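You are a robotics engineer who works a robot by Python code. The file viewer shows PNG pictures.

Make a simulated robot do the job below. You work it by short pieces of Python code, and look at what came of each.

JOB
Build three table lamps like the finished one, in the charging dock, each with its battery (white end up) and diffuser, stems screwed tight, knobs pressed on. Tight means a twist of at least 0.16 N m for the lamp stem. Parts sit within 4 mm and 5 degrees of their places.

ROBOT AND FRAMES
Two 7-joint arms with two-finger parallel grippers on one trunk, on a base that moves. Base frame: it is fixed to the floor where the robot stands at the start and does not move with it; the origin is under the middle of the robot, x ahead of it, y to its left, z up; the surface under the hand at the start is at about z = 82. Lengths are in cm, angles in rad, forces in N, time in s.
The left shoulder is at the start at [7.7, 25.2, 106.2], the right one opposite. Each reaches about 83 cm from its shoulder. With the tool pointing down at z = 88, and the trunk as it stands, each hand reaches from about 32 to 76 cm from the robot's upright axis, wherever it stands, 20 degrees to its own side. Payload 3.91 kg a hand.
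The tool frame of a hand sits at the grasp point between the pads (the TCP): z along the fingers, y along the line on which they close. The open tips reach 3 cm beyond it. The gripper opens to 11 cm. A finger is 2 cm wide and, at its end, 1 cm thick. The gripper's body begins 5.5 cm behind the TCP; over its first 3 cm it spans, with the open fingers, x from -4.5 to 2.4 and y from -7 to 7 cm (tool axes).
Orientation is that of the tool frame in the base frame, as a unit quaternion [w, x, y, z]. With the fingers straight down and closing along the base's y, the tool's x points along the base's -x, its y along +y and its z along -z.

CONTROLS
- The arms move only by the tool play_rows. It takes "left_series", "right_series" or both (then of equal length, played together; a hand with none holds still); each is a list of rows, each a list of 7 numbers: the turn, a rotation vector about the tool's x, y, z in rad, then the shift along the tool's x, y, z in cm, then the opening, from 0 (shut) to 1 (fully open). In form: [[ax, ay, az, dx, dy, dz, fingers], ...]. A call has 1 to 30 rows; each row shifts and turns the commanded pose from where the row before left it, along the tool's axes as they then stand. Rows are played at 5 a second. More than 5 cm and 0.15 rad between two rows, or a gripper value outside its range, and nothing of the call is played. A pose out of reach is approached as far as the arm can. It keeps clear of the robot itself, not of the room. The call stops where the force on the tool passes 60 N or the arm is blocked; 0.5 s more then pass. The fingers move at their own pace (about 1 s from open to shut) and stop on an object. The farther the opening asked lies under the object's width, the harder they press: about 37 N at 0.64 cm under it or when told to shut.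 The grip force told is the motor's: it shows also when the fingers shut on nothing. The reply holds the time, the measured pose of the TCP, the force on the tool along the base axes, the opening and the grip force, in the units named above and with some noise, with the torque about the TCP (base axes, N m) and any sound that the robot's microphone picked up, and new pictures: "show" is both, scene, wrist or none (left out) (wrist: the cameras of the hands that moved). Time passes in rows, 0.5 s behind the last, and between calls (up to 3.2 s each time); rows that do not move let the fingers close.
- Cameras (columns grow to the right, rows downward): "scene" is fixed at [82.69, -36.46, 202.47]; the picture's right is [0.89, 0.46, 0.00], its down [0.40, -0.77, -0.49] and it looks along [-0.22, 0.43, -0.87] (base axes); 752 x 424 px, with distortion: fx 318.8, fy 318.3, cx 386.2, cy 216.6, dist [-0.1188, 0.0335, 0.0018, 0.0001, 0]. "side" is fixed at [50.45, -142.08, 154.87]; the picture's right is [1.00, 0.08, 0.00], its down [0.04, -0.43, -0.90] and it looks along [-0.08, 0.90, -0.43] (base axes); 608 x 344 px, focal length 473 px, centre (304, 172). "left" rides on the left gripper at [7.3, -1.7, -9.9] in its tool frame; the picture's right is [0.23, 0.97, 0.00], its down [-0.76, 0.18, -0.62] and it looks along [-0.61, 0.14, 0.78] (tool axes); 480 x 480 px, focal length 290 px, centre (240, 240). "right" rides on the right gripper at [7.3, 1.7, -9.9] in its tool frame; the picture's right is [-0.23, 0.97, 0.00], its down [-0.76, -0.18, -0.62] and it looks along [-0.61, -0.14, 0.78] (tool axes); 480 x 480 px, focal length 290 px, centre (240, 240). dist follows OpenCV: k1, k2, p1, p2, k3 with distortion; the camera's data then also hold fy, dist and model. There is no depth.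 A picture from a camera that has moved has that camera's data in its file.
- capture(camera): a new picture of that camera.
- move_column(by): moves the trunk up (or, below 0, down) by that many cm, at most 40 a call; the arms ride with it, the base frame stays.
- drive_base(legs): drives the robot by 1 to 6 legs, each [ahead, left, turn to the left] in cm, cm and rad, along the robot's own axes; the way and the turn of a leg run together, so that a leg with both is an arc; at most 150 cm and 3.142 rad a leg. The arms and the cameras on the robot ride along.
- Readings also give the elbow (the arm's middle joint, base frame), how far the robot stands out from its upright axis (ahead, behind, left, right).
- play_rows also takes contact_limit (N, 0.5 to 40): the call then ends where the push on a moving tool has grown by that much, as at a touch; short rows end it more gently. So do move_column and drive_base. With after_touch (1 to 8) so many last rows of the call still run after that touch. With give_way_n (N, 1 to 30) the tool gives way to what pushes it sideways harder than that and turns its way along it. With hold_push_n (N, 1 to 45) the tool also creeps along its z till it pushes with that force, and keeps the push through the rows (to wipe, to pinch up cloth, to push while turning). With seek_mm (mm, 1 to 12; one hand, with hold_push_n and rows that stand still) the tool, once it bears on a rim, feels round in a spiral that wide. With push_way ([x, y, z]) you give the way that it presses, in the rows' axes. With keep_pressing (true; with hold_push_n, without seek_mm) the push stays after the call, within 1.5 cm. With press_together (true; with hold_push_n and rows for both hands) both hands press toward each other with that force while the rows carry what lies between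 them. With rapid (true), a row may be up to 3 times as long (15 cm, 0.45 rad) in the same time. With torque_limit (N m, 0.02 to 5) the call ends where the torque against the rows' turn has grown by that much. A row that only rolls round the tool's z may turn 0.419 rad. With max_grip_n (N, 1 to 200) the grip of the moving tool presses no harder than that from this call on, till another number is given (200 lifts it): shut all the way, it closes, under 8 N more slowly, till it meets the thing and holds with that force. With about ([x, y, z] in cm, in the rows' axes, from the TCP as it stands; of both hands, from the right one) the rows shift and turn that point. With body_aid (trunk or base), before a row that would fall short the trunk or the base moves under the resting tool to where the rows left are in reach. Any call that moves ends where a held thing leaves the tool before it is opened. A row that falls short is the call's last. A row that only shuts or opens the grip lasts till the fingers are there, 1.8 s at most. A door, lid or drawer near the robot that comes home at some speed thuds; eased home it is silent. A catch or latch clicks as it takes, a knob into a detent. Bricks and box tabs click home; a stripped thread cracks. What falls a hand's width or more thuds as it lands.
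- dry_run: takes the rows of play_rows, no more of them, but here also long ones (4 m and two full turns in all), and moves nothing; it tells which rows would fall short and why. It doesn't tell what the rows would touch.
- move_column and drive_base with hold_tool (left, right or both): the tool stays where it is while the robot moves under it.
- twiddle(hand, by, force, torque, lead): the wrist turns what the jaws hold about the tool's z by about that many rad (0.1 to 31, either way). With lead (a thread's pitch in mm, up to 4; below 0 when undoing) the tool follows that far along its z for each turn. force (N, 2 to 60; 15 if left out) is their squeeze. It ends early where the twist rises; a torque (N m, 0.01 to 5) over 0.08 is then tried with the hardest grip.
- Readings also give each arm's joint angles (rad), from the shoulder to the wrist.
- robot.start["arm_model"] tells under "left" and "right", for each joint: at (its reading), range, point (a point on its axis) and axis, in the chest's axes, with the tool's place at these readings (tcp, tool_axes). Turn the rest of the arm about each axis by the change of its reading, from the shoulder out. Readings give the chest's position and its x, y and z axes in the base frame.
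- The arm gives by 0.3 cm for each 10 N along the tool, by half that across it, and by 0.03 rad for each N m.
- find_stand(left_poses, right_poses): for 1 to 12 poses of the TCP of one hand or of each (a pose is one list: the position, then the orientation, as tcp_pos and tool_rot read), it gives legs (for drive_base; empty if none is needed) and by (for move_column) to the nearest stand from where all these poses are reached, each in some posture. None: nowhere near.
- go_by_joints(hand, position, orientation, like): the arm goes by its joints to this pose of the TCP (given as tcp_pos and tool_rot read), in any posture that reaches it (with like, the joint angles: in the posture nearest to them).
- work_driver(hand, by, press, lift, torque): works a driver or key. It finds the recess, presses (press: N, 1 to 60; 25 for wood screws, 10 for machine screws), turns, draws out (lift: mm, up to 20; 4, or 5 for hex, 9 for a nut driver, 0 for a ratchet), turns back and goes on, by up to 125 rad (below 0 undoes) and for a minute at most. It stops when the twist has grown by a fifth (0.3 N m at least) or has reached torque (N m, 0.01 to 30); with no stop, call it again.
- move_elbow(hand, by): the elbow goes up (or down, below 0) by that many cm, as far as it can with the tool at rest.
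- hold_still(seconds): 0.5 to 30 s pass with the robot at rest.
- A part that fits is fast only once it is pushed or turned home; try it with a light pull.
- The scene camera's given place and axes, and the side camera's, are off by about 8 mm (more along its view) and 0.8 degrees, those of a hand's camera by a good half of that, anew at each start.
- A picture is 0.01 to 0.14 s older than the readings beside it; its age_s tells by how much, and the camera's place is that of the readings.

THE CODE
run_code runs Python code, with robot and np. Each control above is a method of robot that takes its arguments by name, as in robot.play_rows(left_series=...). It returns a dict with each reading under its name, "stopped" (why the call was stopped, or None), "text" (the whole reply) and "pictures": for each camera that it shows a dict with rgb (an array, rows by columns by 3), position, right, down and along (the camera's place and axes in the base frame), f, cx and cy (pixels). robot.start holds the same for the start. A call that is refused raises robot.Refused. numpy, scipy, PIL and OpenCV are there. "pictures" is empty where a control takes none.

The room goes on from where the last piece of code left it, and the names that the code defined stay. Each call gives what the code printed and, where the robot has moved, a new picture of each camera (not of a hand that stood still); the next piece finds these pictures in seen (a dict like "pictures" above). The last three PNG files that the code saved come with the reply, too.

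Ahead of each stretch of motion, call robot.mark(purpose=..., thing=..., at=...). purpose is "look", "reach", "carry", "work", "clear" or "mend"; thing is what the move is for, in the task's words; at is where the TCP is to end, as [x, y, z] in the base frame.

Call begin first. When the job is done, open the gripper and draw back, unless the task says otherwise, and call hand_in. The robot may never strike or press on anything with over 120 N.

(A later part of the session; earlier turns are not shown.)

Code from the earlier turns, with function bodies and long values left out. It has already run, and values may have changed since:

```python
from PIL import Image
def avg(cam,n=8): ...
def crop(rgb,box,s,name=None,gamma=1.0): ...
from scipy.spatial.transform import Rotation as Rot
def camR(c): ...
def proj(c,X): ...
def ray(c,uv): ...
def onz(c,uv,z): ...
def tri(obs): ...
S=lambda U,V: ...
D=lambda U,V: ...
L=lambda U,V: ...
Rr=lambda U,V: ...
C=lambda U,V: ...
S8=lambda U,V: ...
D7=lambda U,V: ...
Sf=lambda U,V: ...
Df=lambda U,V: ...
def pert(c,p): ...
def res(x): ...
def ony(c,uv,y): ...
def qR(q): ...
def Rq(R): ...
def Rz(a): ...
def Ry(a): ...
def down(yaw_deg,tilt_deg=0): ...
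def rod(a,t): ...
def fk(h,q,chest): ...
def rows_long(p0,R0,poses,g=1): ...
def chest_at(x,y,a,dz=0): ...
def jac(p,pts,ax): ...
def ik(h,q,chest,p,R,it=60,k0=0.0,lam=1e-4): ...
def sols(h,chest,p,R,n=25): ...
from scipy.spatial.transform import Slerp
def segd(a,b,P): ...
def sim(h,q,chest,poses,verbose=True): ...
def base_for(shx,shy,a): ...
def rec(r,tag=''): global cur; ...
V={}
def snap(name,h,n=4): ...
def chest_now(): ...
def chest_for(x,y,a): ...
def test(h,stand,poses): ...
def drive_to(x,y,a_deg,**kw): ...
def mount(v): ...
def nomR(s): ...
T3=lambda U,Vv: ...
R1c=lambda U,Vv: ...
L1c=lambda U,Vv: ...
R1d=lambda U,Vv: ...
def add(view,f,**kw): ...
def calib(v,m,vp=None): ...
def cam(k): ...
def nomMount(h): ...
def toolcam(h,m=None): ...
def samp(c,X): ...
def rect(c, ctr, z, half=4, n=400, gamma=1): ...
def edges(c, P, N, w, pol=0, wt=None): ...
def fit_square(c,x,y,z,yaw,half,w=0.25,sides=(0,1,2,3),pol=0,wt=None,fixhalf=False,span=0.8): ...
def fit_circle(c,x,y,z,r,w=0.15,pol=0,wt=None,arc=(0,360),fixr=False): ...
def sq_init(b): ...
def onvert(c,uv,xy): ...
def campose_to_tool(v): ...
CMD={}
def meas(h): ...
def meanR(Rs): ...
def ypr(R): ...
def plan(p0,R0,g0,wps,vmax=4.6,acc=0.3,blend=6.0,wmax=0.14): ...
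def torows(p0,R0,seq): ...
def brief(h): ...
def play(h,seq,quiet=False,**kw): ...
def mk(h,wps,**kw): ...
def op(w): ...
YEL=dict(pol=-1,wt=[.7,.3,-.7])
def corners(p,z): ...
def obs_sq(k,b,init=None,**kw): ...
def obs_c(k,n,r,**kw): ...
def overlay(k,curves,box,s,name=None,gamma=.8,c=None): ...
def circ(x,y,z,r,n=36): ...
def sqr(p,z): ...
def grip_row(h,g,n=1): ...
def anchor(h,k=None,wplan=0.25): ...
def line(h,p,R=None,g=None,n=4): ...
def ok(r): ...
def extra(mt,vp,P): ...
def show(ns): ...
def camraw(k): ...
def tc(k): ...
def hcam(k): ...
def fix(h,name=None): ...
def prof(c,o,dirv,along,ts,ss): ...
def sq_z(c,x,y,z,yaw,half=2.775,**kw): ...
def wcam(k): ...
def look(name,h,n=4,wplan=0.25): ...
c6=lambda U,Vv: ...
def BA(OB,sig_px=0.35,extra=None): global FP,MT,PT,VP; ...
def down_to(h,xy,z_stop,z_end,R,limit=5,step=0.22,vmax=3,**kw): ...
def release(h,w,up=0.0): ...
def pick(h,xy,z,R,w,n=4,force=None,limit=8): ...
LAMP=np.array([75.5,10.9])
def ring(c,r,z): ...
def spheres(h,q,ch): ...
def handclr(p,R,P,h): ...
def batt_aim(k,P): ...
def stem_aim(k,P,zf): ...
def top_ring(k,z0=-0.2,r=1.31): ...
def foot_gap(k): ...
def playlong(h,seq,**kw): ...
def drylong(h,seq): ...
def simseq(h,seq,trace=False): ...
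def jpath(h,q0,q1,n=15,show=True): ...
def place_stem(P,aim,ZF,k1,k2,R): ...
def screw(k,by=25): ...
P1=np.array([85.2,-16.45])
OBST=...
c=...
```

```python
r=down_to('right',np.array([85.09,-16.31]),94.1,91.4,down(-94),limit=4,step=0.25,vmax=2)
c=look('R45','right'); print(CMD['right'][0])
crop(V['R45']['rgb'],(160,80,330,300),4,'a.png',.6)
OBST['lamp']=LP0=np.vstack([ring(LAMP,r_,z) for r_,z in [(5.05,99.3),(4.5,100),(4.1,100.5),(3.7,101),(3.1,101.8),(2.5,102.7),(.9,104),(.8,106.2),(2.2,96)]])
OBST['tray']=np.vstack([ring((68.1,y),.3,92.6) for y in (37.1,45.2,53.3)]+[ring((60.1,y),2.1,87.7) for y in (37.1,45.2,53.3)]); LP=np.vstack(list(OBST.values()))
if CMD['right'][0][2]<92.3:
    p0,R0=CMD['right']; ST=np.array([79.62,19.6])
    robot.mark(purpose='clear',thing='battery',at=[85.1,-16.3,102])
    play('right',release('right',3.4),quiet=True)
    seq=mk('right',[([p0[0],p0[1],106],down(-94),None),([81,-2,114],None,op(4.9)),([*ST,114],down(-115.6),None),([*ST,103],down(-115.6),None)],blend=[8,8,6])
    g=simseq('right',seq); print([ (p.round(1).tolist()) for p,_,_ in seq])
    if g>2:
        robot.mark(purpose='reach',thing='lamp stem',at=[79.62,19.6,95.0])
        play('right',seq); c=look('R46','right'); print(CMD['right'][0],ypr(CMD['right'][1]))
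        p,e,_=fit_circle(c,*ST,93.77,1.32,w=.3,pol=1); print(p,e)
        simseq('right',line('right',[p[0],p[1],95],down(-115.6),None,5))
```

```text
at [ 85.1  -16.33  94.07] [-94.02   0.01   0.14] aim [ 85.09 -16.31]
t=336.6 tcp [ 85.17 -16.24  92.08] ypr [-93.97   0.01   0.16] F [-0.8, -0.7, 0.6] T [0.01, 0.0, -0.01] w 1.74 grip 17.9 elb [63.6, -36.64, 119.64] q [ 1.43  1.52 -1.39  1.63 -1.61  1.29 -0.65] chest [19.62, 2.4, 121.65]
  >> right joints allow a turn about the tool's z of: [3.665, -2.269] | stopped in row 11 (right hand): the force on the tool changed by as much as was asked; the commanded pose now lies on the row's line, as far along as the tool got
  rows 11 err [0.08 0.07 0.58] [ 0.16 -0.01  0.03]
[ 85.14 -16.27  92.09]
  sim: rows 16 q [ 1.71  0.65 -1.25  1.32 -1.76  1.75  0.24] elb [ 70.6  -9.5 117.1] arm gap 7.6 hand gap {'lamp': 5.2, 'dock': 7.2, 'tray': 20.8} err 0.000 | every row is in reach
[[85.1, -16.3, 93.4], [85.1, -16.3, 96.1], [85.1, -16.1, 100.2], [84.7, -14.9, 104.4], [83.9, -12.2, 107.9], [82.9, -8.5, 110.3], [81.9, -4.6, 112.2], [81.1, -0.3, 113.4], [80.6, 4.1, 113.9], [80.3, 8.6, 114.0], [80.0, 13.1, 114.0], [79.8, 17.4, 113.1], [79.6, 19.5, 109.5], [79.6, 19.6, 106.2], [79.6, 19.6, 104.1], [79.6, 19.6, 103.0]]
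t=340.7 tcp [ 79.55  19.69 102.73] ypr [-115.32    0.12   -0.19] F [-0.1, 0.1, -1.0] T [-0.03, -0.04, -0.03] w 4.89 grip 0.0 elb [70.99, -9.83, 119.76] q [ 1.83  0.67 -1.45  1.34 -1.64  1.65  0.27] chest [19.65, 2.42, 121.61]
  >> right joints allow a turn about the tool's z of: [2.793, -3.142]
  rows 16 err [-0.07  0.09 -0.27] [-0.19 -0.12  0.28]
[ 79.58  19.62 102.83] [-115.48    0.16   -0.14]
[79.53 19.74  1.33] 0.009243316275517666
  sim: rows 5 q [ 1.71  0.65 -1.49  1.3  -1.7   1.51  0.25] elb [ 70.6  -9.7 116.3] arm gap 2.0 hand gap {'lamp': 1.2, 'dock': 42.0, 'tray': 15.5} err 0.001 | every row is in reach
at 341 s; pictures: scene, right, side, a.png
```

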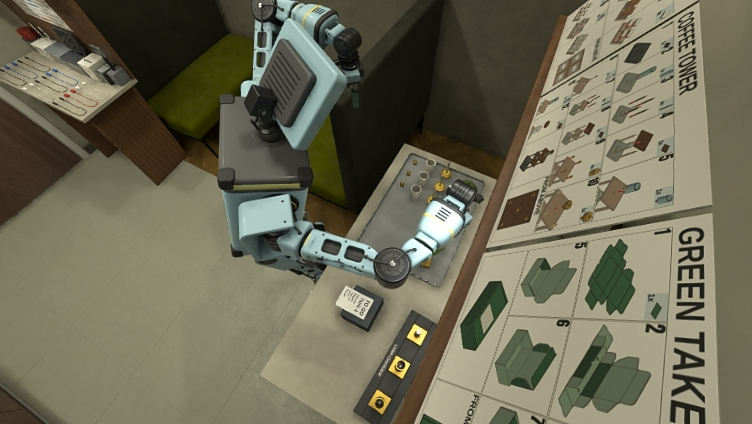

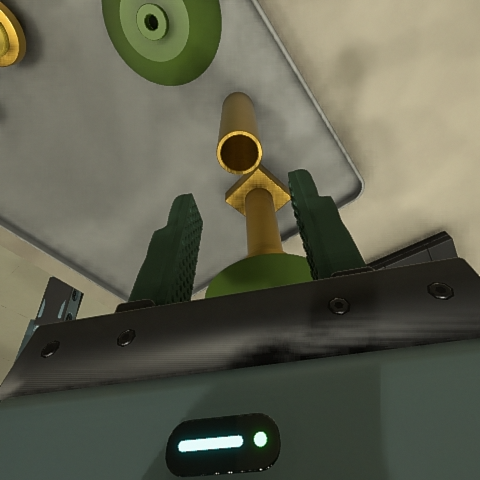

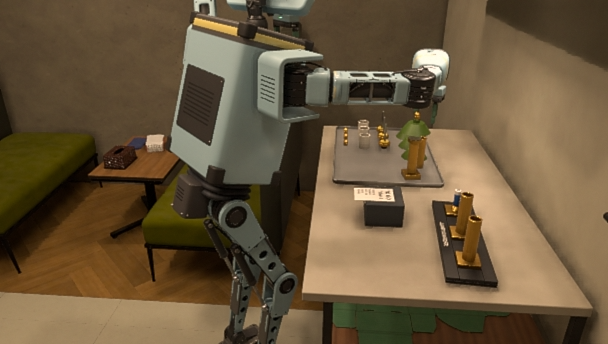

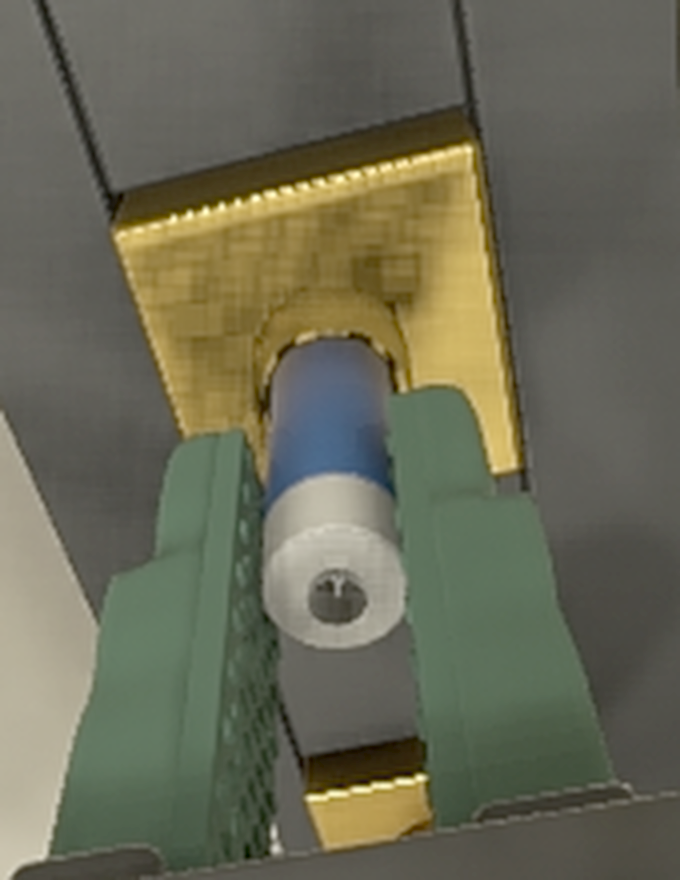

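```python
f=fit_circle(c,*LAMP,99.3,5.0,w=.4,arc=(20,105),fixr=True); print(f[:2],np.linalg.norm(f[0][:2]-p[:2]))
STC=p[:2].copy()-CMD['right'][0][:2]; pb=meas('right')[0]
r=rec(robot.move_elbow(hand='right',by=7),'elbow'); brief('right')
c=look('R47','right'); p,e,_=fit_circle(c,79.55,19.7,93.77,1.32,w=.3,pol=1); print(p,e,CMD['right'][0])
simseq('right',line('right',[p[0],p[1],95],down(-115.6),None,5))
```

```text
(array([75.5 , 10.97,  5.  ]), np.float64(0.012992225701157434)) 9.64919562790191
t=342.2 tcp [ 79.65  19.52 102.92] ypr [-115.48    0.12   -0.19] F [0.1, 0.0, 0.0] T [-0.01, 0.0, -0.01] w 4.89 grip 0.1 elb [70.41, -9.59, 126.45] q [ 2.11  0.64 -1.94  1.33 -1.34  1.4   0.24] chest [19.64, 2.4, 121.68]
[79.49 19.62  1.33] 0.007946101816306061 [ 79.62  19.56 102.79]
  sim: rows 5 q [ 1.98  0.62 -1.98  1.3  -1.39  1.26  0.24] elb [ 70.6  -8.6 122.8] arm gap 3.9 hand gap {'lamp': 1.1, 'dock': 41.8, 'tray': 15.5} err 0.001 | every row is in reach
at 342 s; pictures: scene, side
```

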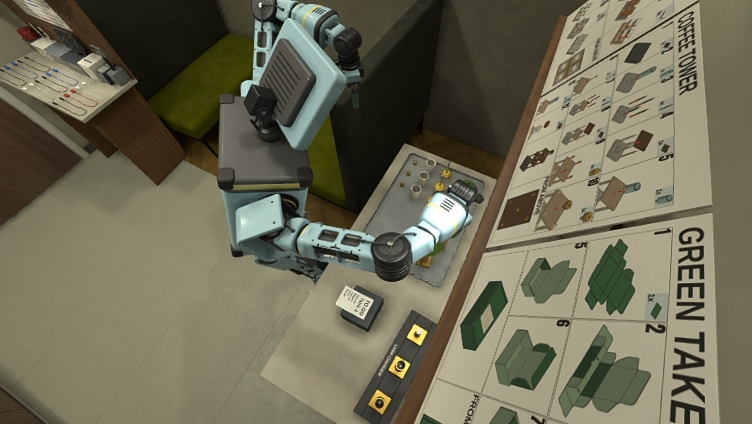

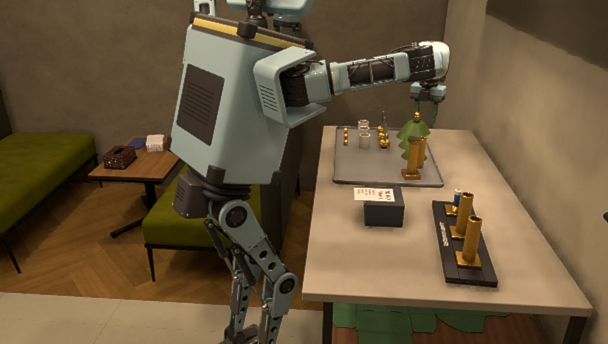

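```python
if pick('right',[79.52,19.68],95.0,down(-115.6),4.6,n=6,force=30,limit=3):
    c=look('R48','right'); p0=CMD['right'][0]; P1=np.array([85.12,-16.45]); ZF=82.3-p0[2]; print(p0); stem_aim('R48',P1,ZF)
    seq=mk('right',[([p0[0]+1,p0[1]+1.5,106],down(-115.6),None),([88,17,109],None,None),([87.5,-3,109],None,None),([*P1,108],down(-94),None)],blend=[4,5,8])
    print('stem to lamp axis',min(np.linalg.norm(s_[0][:2]-LAMP) for s_ in seq))
    if 3.0<cur['right_gripper_width']<3.3 and simseq('right',seq)>1.0:
        robot.mark(purpose='carry',thing='lamp stem',at=[85.12,-16.45,98.2])
        play('right',seq); c=look('R49','right',6); print(CMD['right'][0],ypr(CMD['right'][1]))
        pf,pt=stem_aim('R49',P1,ZF); sq=fit_square(c,*P1,84.85,np.radians(-4.2),2.775,w=.35,**YEL); print(sq[:2])
        a=overlay('R49',[circ(pf[0],pf[1],ZF,1.6),circ(pf[0],pf[1],ZF+11.45,1.6)],(170,50,310,270),4,c=hcam('R49'),gamma=.6)
        b=overlay('R49',[sqr(sq[0],84.85),circ(*sq[0][:2],91.15,.89)],(170,50,310,270),4,c=c,gamma=.6); Image.fromarray(np.hstack([a,b])).save('a.png')
```

```text
t=345.8 tcp [79.42 19.56 94.91] ypr [-115.48    0.      0.  ] F [0.4, 0.6, 0.1] T [-0.02, -0.02, -0.05] w 4.65 grip 0.0 elb [70.57, -8.83, 122.68] q [ 1.99  0.62 -1.98  1.31 -1.39  1.26  0.25] chest [19.62, 2.39, 121.69]
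  >> right joints allow a turn about the tool's z of: [2.793, -3.142]
  rows 6 err [-0.1  -0.12 -0.09] [-0.   -0.    0.12]
t=346.8 tcp [79.41 19.55 94.91] ypr [-115.48    0.      0.  ] F [0.8, -1.2, -0.4] T [0.02, 0.03, 0.01] w 3.11 grip 28.5 elb [70.57, -8.83, 122.68] q [ 1.99  0.62 -1.98  1.31 -1.39  1.26  0.25] chest [19.62, 2.39, 121.69]
  >> right joints allow a turn about the tool's z of: [2.793, -3.142]
  rows 1 err [-0.11 -0.13 -0.09] [-0.   -0.    0.12]
[79.43 19.58 95.02]
foot (array([0.02, 0.03, 1.6 ]), np.float64(0.0070753919215678085)) top (array([-0.  ,  0.  ,  1.34]), np.float64(0.006499048889124559))
stem to lamp axis 9.728280987893838
  sim: rows 15 q [ 2.43  1.54 -1.96  1.66 -1.54  1.73 -0.65] elb [ 62.9 -37.2 122. ] arm gap 4.9 hand gap {'lamp': 2.1, 'dock': 18.9, 'tray': 16.1} err 0.001 | every row is in reach
t=350.2 tcp [ 85.03 -16.34 107.84] ypr [-94.13  -0.23   0.25] F [0.9, -0.9, -1.4] T [-0.01, 0.01, 0.02] w 3.11 grip 27.9 elb [63.08, -37.39, 121.74] q [ 2.38  1.55 -1.89  1.68 -1.54  1.74 -0.64] chest [19.74, 2.48, 121.5]
  >> right joints allow a turn about the tool's z of: [3.491, -2.269]
  rows 15 err [-0.09  0.11 -0.16] [ 0.25  0.23 -0.13]
[ 85.04 -16.38 107.87] [-94.12  -0.16   0.18]
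foot (array([0.03, 0.02, 1.6 ]), np.float64(0.004697159634876602)) top (array([-0.15, -0.04,  1.4 ]), np.float64(0.01647584398764468))
(array([ 85.19, -16.55,  -0.07,   2.75]), np.float64(0.005914845646650235))
at 350 s; pictures: scene, right, side, a.png
```

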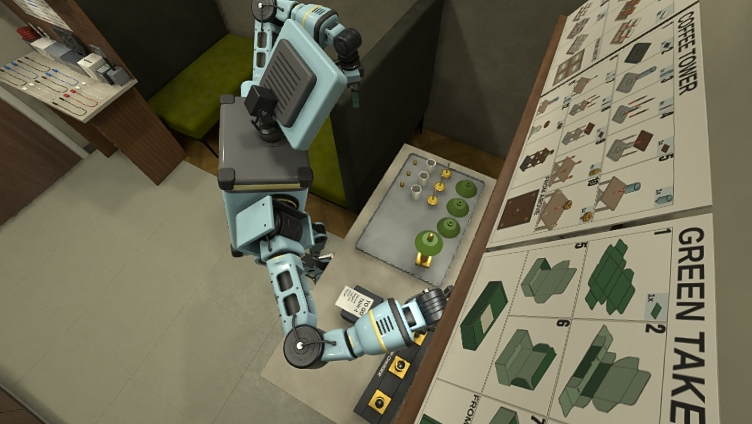

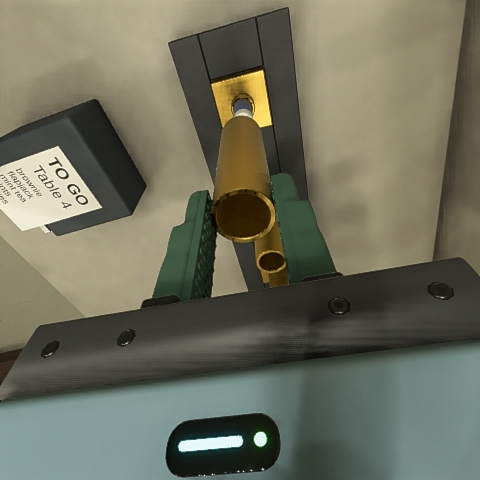

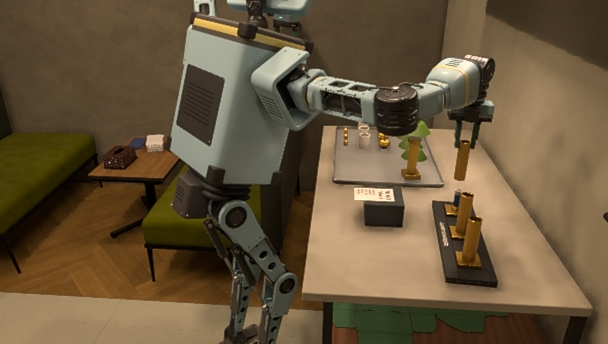

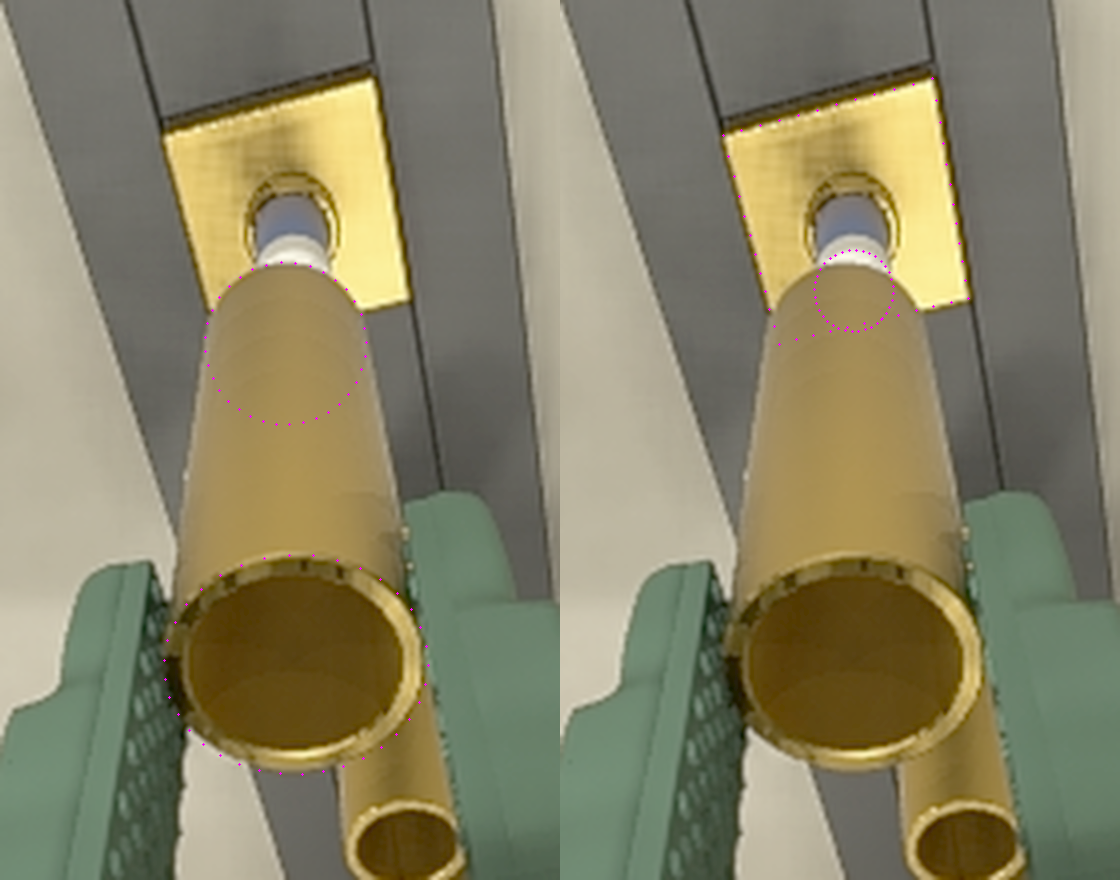

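```python
if place_stem(P1,np.array([85.17,-16.52]),ZF,'R50','R51',down(-94)):
    screw('R52')
snap('D52','side',4); crop(V['D52']['rgb'],(425,160,510,280),8,'a.png',gamma=.6)
```

```text
foot (array([-0.09,  0.07,  1.6 ]), np.float64(0.05763537534519303)) top (array([-0.06,  0.02,  1.31]), np.float64(0.021946700186236123))
tcp [ 85.17 -16.52  99.81] foot [ 85.25 -16.49  87.09] base (array([ 85.1 , -16.47,  -0.07,   2.75]), np.float64(0.00860987122515855)) corr [-0.15  0.02]
t=356.5 tcp [ 85.04 -16.46  98.37] ypr [-93.73  -0.09  -0.24] F [1.1, 0.0, -0.8] T [0.09, 0.01, -0.03] w 3.11 grip 28.1 elb [62.93, -37.21, 120.79] q [ 2.18  1.56 -1.98  1.68 -1.58  1.46 -0.65] chest [19.73, 2.49, 121.49]
  >> right joints allow a turn about the tool's z of: [3.665, -2.269] | stopped in row 11 (right hand): the force on the tool changed by as much as was asked; the commanded pose now lies on the row's line, as far along as the tool got
  rows 12 err [0.02 0.04 0.86] [-0.02  0.08  0.13]
depth on neck 0.6707512529536785
(array([  0.09,  -0.06, -13.73,  89.59]), np.float64(0.6340991543138659), [np.float64(0.160121130495102), np.float64(0.05922071858007133), np.float64(-0.041968401480861124)])
t=416.8 tcp [ 85.05 -16.36  97.92] ypr [75.62  0.38  0.44] F [0.1, -0.3, -0.9] T [0.03, -0.01, 0.01] w 4.87 grip 0.2 elb [62.59, -37.38, 120.56] q [ 0.82  1.56 -0.61  1.69 -1.59  1.45  2.68] chest [19.73, 2.49, 121.5]
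  >> fingers rolled: 19.024 | strokes: 7
[ 85.08 -16.37  97.93] [75.61  0.4   0.41] (array([  0.02,  -0.  , -13.34, -80.82]), np.float64(-0.01170803845342256), [np.float64(-0.0028585584681537386), np.float64(-0.10051995510690867), np.float64(-0.19867398171544745)])
at 417 s; pictures: scene, right, side, a.png
```

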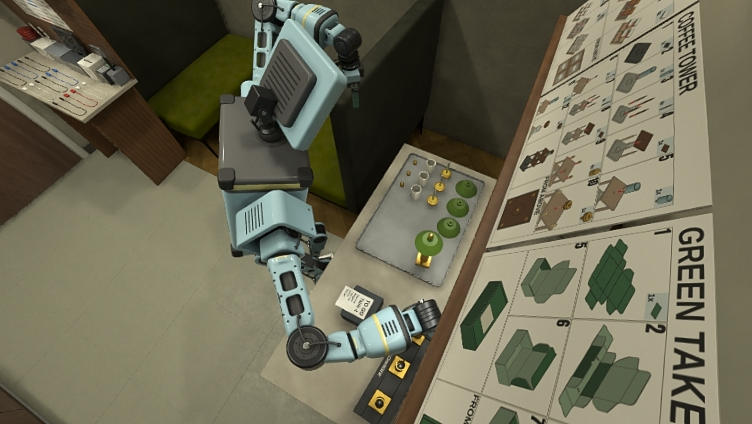

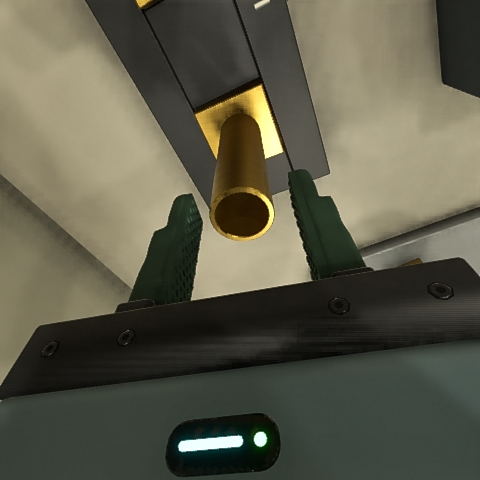

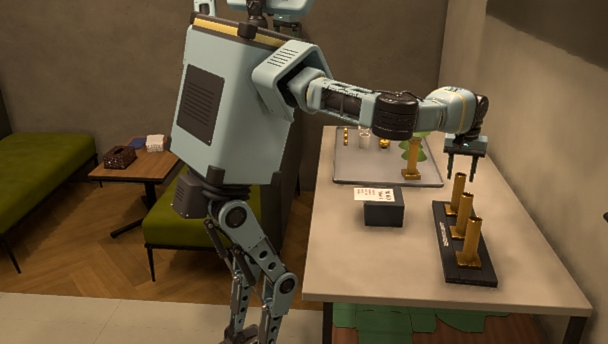

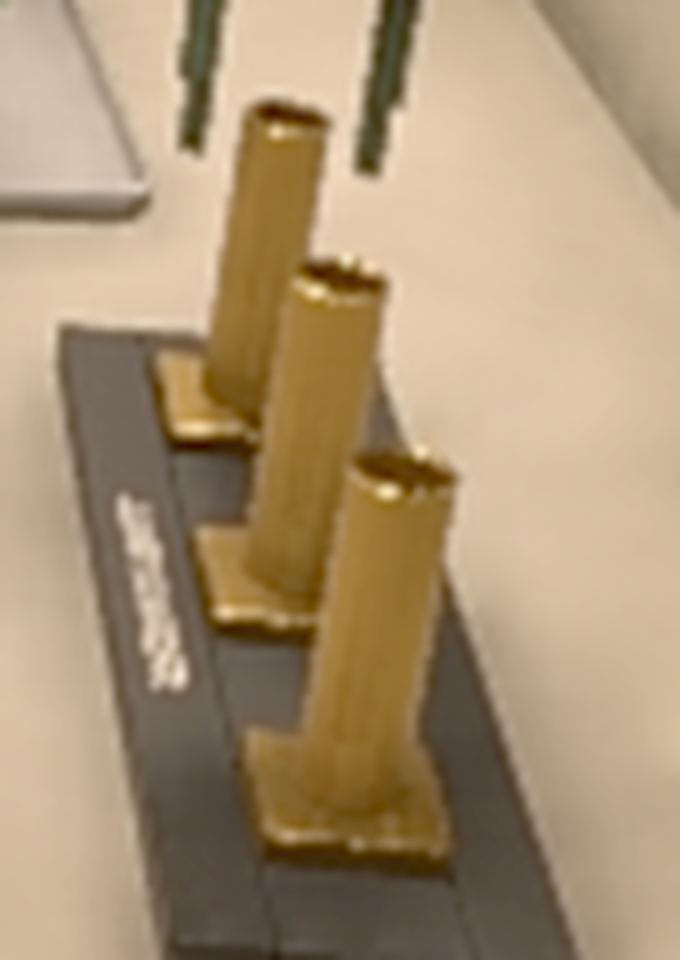

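```python
print(cur['text'][-200:])
screw('R53',by=3)
```

```text
9]
chest position: [19.73, 2.49, 121.5]
chest axes: [[0.7069, 0.6353, -0.3111], [-0.6684, 0.7438, 0.0], [0.2314, 0.2079, 0.9504]]
stops so far: 2, the hardest at 67 N
fingers rolled: 19.024
strokes: 7
t=436.5 tcp [ 85.2  -16.42  98.02] ypr [-113.      0.38    0.67] F [0.2, -1.3, -0.1] T [0.02, 0.01, 0.01] w 4.73 grip 0.0 elb [62.59, -37.38, 120.56] q [ 0.77  1.56 -0.56  1.68 -1.59  1.45 -0.32] chest [19.73, 2.49, 121.5]
  >> fingers rolled: 0.017 | strokes: 2 | stopped: the twist at the wrist rose to the torque asked for
[ 85.21 -16.42  97.99] [-113.      0.36    0.69] (array([  0.34,  -0.08, -13.31, 110.11]), np.float64(0.08349598858011342), [np.float64(0.02169252261622384), np.float64(-0.0822287458668009), np.float64(-0.18671315818357628)])
at 437 s; pictures: scene, right, side
```

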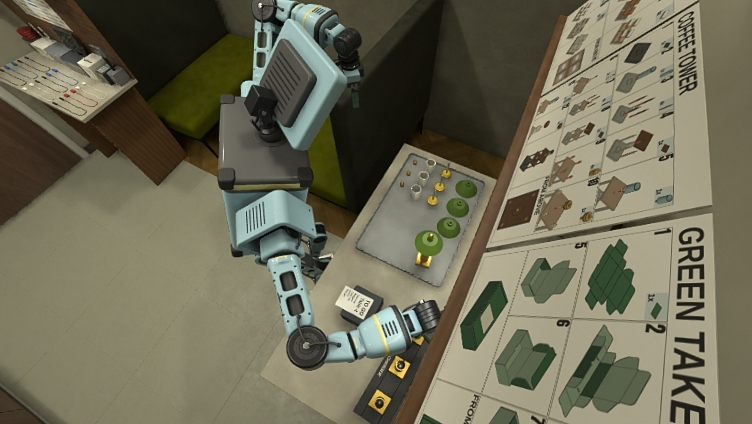

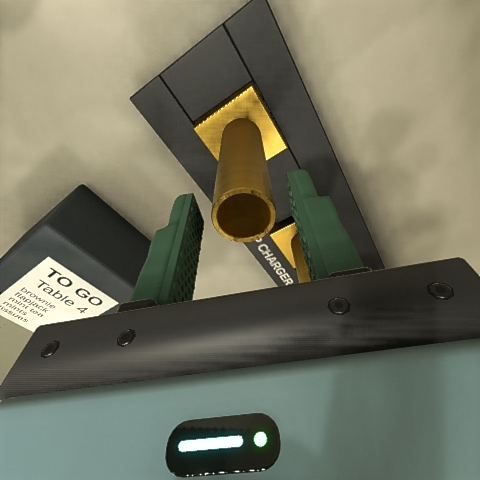

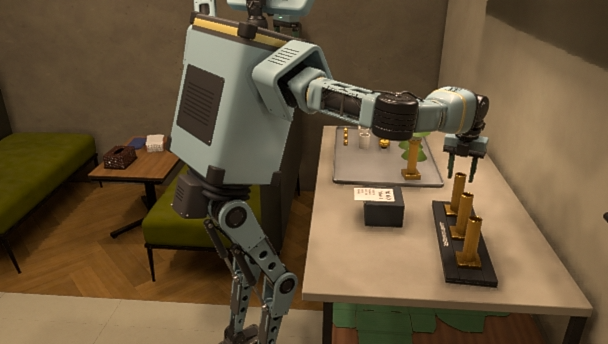

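```python
a=crop(V['R16']['rgb'],(360,100,480,240),6,gamma=.7); b=crop(V['R23']['rgb'],(290,10,410,150),6,gamma=.7)
Image.fromarray(np.hstack([a,b])).save('a.png')
a=crop(V['R12']['rgb'],(360,20,480,290),4,gamma=.6); b=crop(V['R23']['rgb'],(0,150,120,420),4,gamma=.6); c_=crop(V['R4']['rgb'],(360,110,480,380),4,gamma=.6)
Image.fromarray(np.hstack([a,b,c_])).save('b.png')
snap('D53','side',10)
Image.fromarray(np.hstack([crop(V['D53']['rgb'],(338,105,438,185),12,gamma=.7)])).save('c.png')
```

```text
at 437 s; pictures: a.png, b.png, c.png
```

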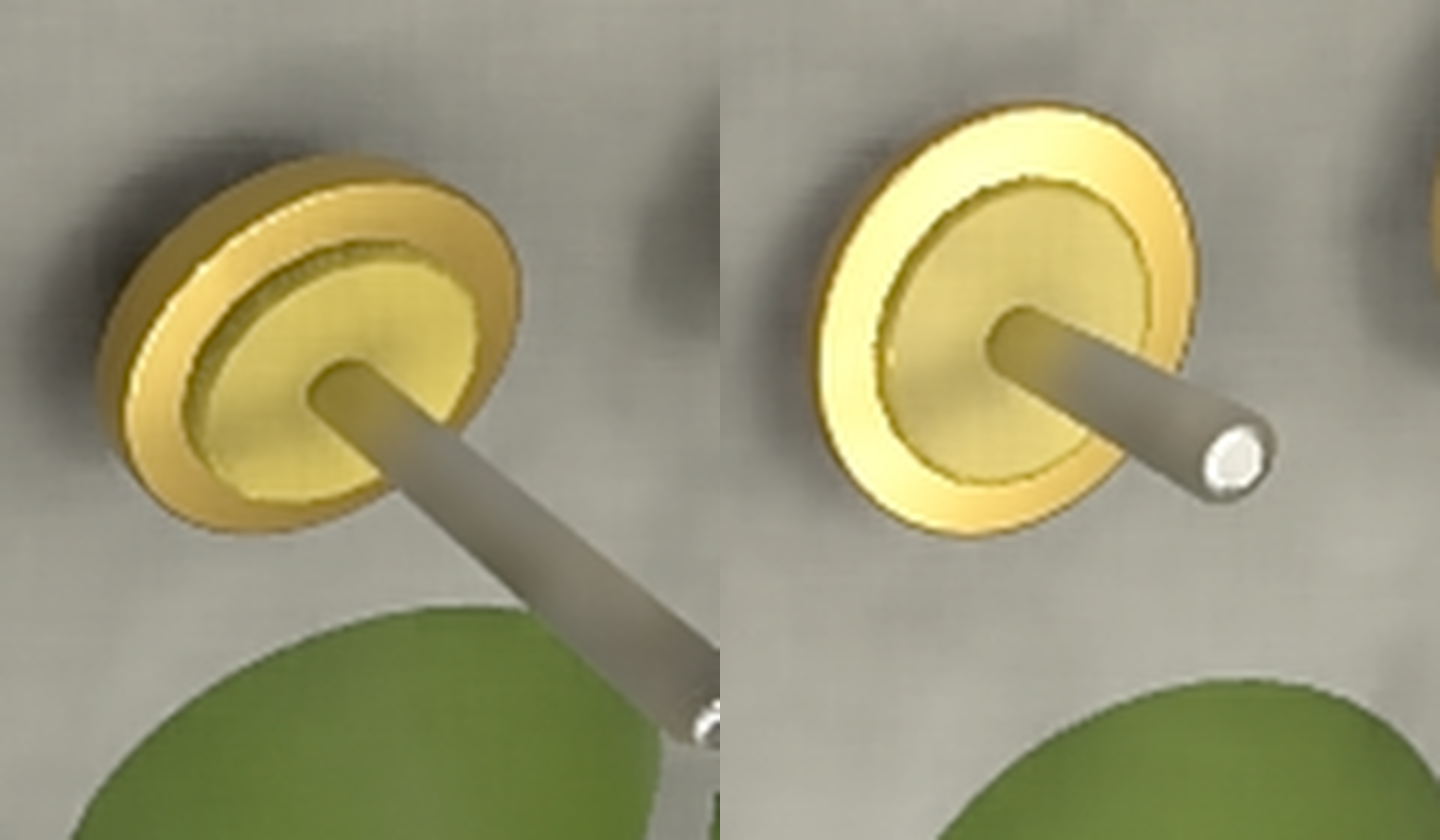

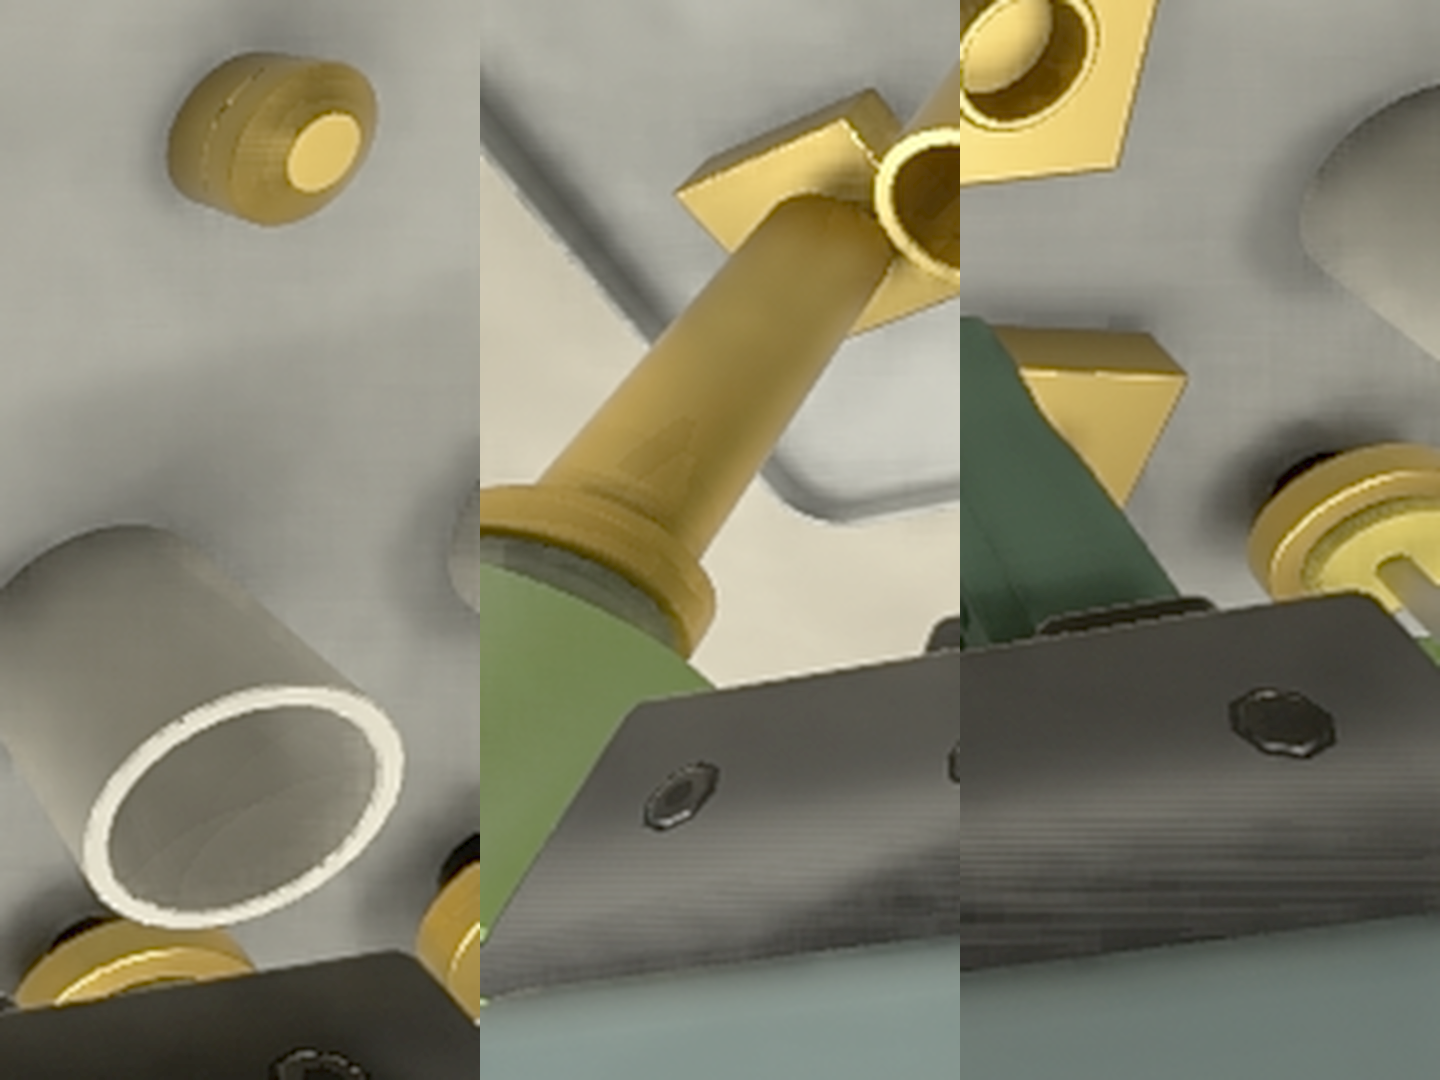

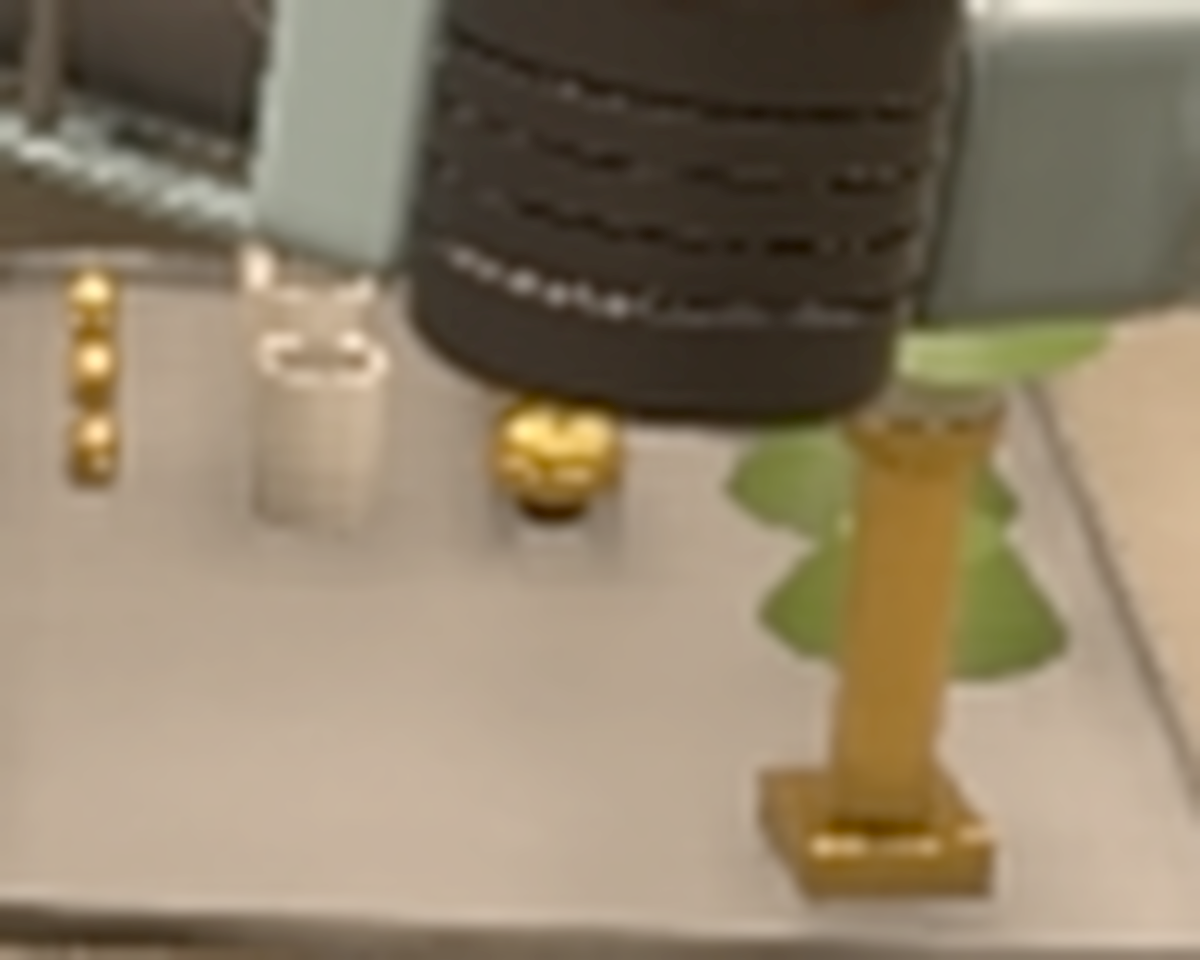

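```python
c16=wcam('R16'); c23=wcam('R23')
def scan(views,x,y,r,zs,**kw):
    for z in zs: print(z,[np.round(fit_circle(c,x,y,z,r,**kw)[0],2).tolist() for c in views])
print('disc'); scan([c16,c23],68,37.1,2.2,[84.2,84.6],w=.25,pol=-1,wt=[.7,.3,-.7],arc=(-40,140))
print('led'); scan([c16,c23],68,37.1,1.5,[84.6,85.0],w=.2)
print('rod tip',tri([(c16,np.array([360+716/6,100+727/6])),(c23,np.array([290+(1233-720)/6,10+458/6]))]))
print('rod foot',tri([(c16,np.array([360+343/6,100+391/6])),(c23,np.array([290+(1023-720)/6,10+343/6]))]))
c33=wcam('R33'); c46=wcam('R46')
print('hub top',tri([(c23,np.array([120+429/3,20+587/3])),(c33,np.array([373,34.])),(c46,np.array([151,22.]))]))
print('hub'); scan([c23,c33,c46],79.1,29.1,1.0,[86.5],w=.15); scan([c23,c33,c46],79.1,29.1,.4,[86.5],w=.15,pol=1)
print('flat'); scan([c23,c33,c46],79.1,29.1,2.45,[85.2,85.6],w=.3,pol=-1)
print('rim'); scan([c23],79.1,40.1,5,[82.3],w=.3,arc=(100,230)); scan([c33],79.1,29.1,5,[82.3],w=.3,arc=(170,300))
c12=wcam('R12'); 
for z in (84.2,84.5): print('knob top',onz(c12,np.array([360+323/4,20+153/4]),z))
print(tri([(c12,np.array([360+323/4,20+153/4])),(cam('R2'),T3(1297,119)),(cam('R3'),T3(954,305)),(cam('L1'),L1c(817,331))]))
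for n,o in dict(k2=[(cam('R2'),T3(1417,141)),(cam('R3'),T3(1044,362))],).items(): print(n,tri(o))
print(onz(cam('R3'),T3(1127,414),84.4)); show(['rod1','rod2','rod3','sh1','sh2','sh3','dif1','dif2','dif3'])
```

```text
disc
84.2 [[67.95, 37.1, 2.43], [68.04, 37.28, 2.39]]
84.6 [[68.3, 37.11, 1.99], [67.96, 37.17, 2.35]]
led
84.6 [[68.01, 37.21, 1.71], [68.02, 37.25, 1.74]]
85.0 [[68.06, 37.25, 1.61], [67.94, 37.14, 1.71]]
rod tip (array([67.93, 37.09, 92.62]), [array([ 1. , -0.5]), array([-0.8,  0.7])])
rod foot (array([68.  , 37.23, 85.19]), [array([ 0.2, -0.2]), array([-0.2,  0.2])])
hub top (array([79.  , 29.18, 86.67]), [array([0.7, 0.7]), array([-0.7, -1.3]), array([1.3, 1.4])])
hub
86.5 [[79.03, 29.13, 1.06], [79.15, 29.12, 1.06], [78.97, 29.26, 1.05]]
86.5 [[79.08, 29.13, 0.48], [79.18, 29.12, 0.49], [78.95, 29.28, 0.5]]
flat
85.2 [[79.15, 29.13, 2.63], [79.22, 29.13, 2.63], [78.93, 29.29, 2.63]]
85.6 [[78.89, 29.15, 2.59], [79.08, 29.12, 2.59], [79.01, 29.24, 2.59]]
rim
82.3 [[78.92, 40.16, 4.98]]
82.3 [[79.13, 29.13, 5.0]]
knob top [52.53 39.22 84.2 ]
knob top [52.44 39.06 84.5 ]
(array([52.53, 39.11, 84.22]), [array([-2.1,  0.8]), array([1.3, 0.4]), array([-0. ,  0.2]), array([-0.5, -0.6])])
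k2 (array([52.49, 46.41, 83.48]), [array([-0. ,  0.1]), array([ 0. , -0.1])])
[52.36 52.89 84.4 ]
rod1 [68.09 37.1  92.52] {'S0': 0.8, 'D0': 0.1, 'L1': 0.3, 'R2': 0.2, 'R3': 0.1}
rod2 [68.06 45.15 92.52] {'S0': 0.3, 'D0': 0.1, 'L1': 0.1, 'R2': 0.1, 'R3': 0.2}
rod3 [68.03 53.2  92.52] {'S0': 0.8, 'D0': 0.2, 'L1': 0.2, 'R3': 0.4}
sh1 [79.13 29.09 86.44] {'R2': 0.2, 'R3': 0.1, 'S0': 0.2}
sh2 [79.15 40.14 86.45] {'R3': 0.1, 'S0': 0.1}
sh3 [79.08 51.23 86.44] {'R3': 0.0, 'S0': 0.1}
dif1 [60.07 37.13 87.68] {'S0': 0.3, 'D0': 0.1, 'L0': 0.2, 'L1': 0.0, 'R2': 0.1, 'R3': 0.1, 'L2': 0.2, 'R12': 0.2}
dif2 [60.05 45.14 87.67] {'S0': 0.1, 'D0': 0.1, 'L0': 0.1, 'L1': 0.2, 'R2': 0.2, 'R3': 0.0, 'L2': 0.1}
dif3 [60.03 53.17 87.67] {'S0': 0.3, 'D0': 0.1, 'L2': 0.0, 'L3': 0.1}
at 437 s; pictures: none, as the robot has not moved
```

```python
def sim2(h,q,chest,poses):
    q=np.array(q,float); p0,R0,_,_=fk(h,q,chest)
    for p,R in poses:
        p=np.array(p,float); n=int(max(np.linalg.norm(p-p0)/3,np.linalg.norm(Rot.from_matrix(R0.T@R).as_rotvec())/.1))+1
        sl=Slerp([0,1],Rot.from_matrix([R0,R])); em=0; cl=99
        for t in np.linspace(0,1,n+1)[1:]:
            q,e=ik(h,q,chest,p0+(p-p0)*t,sl(t).as_matrix(),it=15); em=max(em,e)
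            Sx,_,_=spheres(h,q,chest); cl=min(cl,(np.linalg.norm(Sx[:,None,:3]-LP0[None],axis=2)-Sx[:,3:]).min())
        print(p,'q',q,'elb',fk(h,q,chest)[2][3].round(0),'gap %.1f'%cl,'ERR %.2f'%em if em>0.01 else '')
        p0,R0=p,R
    return q
def stand_for(shx,shy,a):
    o=Rz(np.radians(a))@np.array([3.9,25.0,0]); return (round(shx-o[0],1),round(shy-o[1],1),a)
for a,shx in [(-33,35.3),(-47,39.3)]:
    b=stand_for(shx,-7,a); print('STAND',b)
    path=[([75,5,120],down(0)),([68,37,103],down(30)),([68,37,90],down(30)),([68,37,102],down(30)),([74,12,118],down(10)),([83.4,-41.3,112],down(-20)),([83.4,-41.3,102],down(-20)),([83.4,-41.3,112],down(-20)),([74,12,115],down(10)),([52.3,39,100],down(30)),([52.3,39,86],down(30)),([52.3,39,100],down(30)),([74,12,115],down(10)),([83.4,-41.3,112],down(-20))]
    sim2('left',cur['left_joint angles'],chest_for(*b),path); print(test('left',b,path[:8])); print(test('left',b,path[:2]+path[9:]))
```

```text
STAND (np.float64(18.4), np.float64(-25.8), -33)
[ 75.   5. 120.] q [ 0.95  1.86 -0.3   1.78  1.89 -1.85  0.7 ] elb [ 51.  22. 130.] gap 22.1 
[ 68.  37. 103.] q [ 1.4   2.15 -1.49  1.31  1.92 -1.32  0.23] elb [ 40.  26. 128.] gap 15.8 
[68. 37. 90.] q [ 1.54  2.01 -1.9   1.24  1.97 -1.03  0.19] elb [ 43.  26. 124.] gap 18.1 
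[ 68.  37. 102.] q [ 1.42  2.15 -1.52  1.31  1.91 -1.31  0.23] elb [ 40.  26. 128.] gap 18.5 
[ 74.  12. 118.] q [ 1.15  2.02 -0.66  1.75  1.91 -1.73  0.65] elb [ 46.  23. 131.] gap 16.4 
[ 83.4 -41.3 112. ] q [-1.    2.54  1.48  1.25  1.74 -1.67  0.88] elb [ 68.  -9. 128.] gap 19.3 ERR 0.24
[ 83.4 -41.3 102. ] q [-1.    2.54  1.15  1.33  1.83 -1.22  0.89] elb [ 68.  -8. 127.] gap 20.9 ERR 0.26
[ 83.4 -41.3 112. ] q [-1.    2.54  1.37  1.27  1.78 -1.38  0.88] elb [ 68.  -9. 128.] gap 21.2 ERR 0.20
[ 74.  12. 115.] q [-1.12  1.3   1.87  1.8   1.64 -1.99  0.73] elb [ 49.  24. 121.] gap 14.9 ERR 0.07
[ 52.3  39.  100. ] q [-1.07  0.57  1.58  1.61  1.42 -1.69  0.13] elb [ 25.  25. 116.] gap 15.3 
[52.3 39.  86. ] q [-0.87  0.56  1.25  1.49  1.25 -1.44  0.08] elb [ 26.  23. 110.] gap 26.0 
[ 52.3  39.  100. ] q [-1.07  0.57  1.58  1.61  1.42 -1.68  0.14] elb [ 25.  25. 116.] gap 26.6 
[ 74.  12. 115.] q [-1.13  1.3   1.88  1.81  1.64 -1.97  0.72] elb [ 48.  24. 121.] gap 15.3 ERR 0.02
[ 83.4 -41.3 112. ] q [-0.86  2.54  1.23  1.3   1.89 -1.45  0.87] elb [ 67.  -8. 131.] gap 12.0 ERR 0.19
left hand would fall short: row 6, 7, 8 (row 6: joint 2 at its end (1 is at the shoulder); short by 5.0 cm and 0.052 rad; another posture of the arm reaches the last pose; with body_aid the robot looks for a place from which the rows are in reach)
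left hand would fall short: row 7 (row 7: joint 2 at its end (1 is at the shoulder); short by 5.0 cm and 0.052 rad; another posture of the arm reaches the last pose; with body_aid the robot looks for a place from which the rows are in reach)
STAND (np.float64(18.4), np.float64(-21.2), -47)
[ 75.   5. 120.] q [ 1.4   2.16 -0.79  1.93  1.96 -1.81  0.74] elb [ 51.  23. 131.] gap 19.6 
[ 68.  37. 103.] q [ 1.75  2.51 -1.59  1.44  1.69 -1.49  0.27] elb [ 39.  26. 124.] gap 15.8 
[68. 37. 90.] q [ 1.96  2.46 -1.91  1.36  1.57 -1.27  0.26] elb [ 40.  26. 118.] gap 18.1 
[ 68.  37. 102.] q [ 1.77  2.51 -1.61  1.44  1.68 -1.47  0.27] elb [ 39.  26. 124.] gap 18.5 
[ 74.  12. 118.] q [ 1.48  2.31 -0.98  1.89  1.92 -1.75  0.69] elb [ 46.  24. 131.] gap 16.4 
[ 83.4 -41.3 112. ] q [-0.71  2.53  0.86  1.18  2.12 -1.42  0.84] elb [ 70. -14. 134.] gap 12.6 
[ 83.4 -41.3 102. ] q [-0.86  2.51  0.83  1.24  2.06 -1.23  0.88] elb [ 71. -14. 130.] gap 26.5 
[ 83.4 -41.3 112. ] q [-0.71  2.53  0.86  1.18  2.12 -1.42  0.84] elb [ 70. -14. 134.] gap 27.1 
[ 74.  12. 115.] q [ 1.44  2.35 -1.06  1.94  1.92 -1.62  0.68] elb [ 46.  24. 131.] gap 10.9 
[ 52.3  39.  100. ] q [ 1.04  2.54 -2.18  1.63  2.51 -0.76 -0.25] elb [ 43.  21. 139.] gap 15.3 ERR 0.27
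[52.3 39.  86. ] q [ 1.31  2.36 -2.5   1.54  2.71 -0.47 -0.45] elb [ 44.  25. 131.] gap 26.0 
[ 52.3  39.  100. ] q [ 0.98  2.54 -2.23  1.64  2.73 -0.71 -0.44] elb [ 43.  20. 140.] gap 26.7 ERR 0.05
[ 74.  12. 115.] q [ 1.79  2.23 -1.13  1.94  1.76 -1.89  0.75] elb [ 48.  25. 124.] gap 14.6 ERR 0.13
[ 83.4 -41.3 112. ] q [ 1.84  0.68 -1.14  1.18  1.38 -1.93  0.93] elb [ 72. -14. 121.] gap 8.0 
every row is in reach
left hand would fall short: row 6, 7 (row 6: joint 2, 5 at its end (1 is at the shoulder); short by 35.5 cm and 0.332 rad; another posture of the arm reaches the last pose; with body_aid the robot looks for a place from which the rows are in reach)
at 437 s; pictures: scene, side
```

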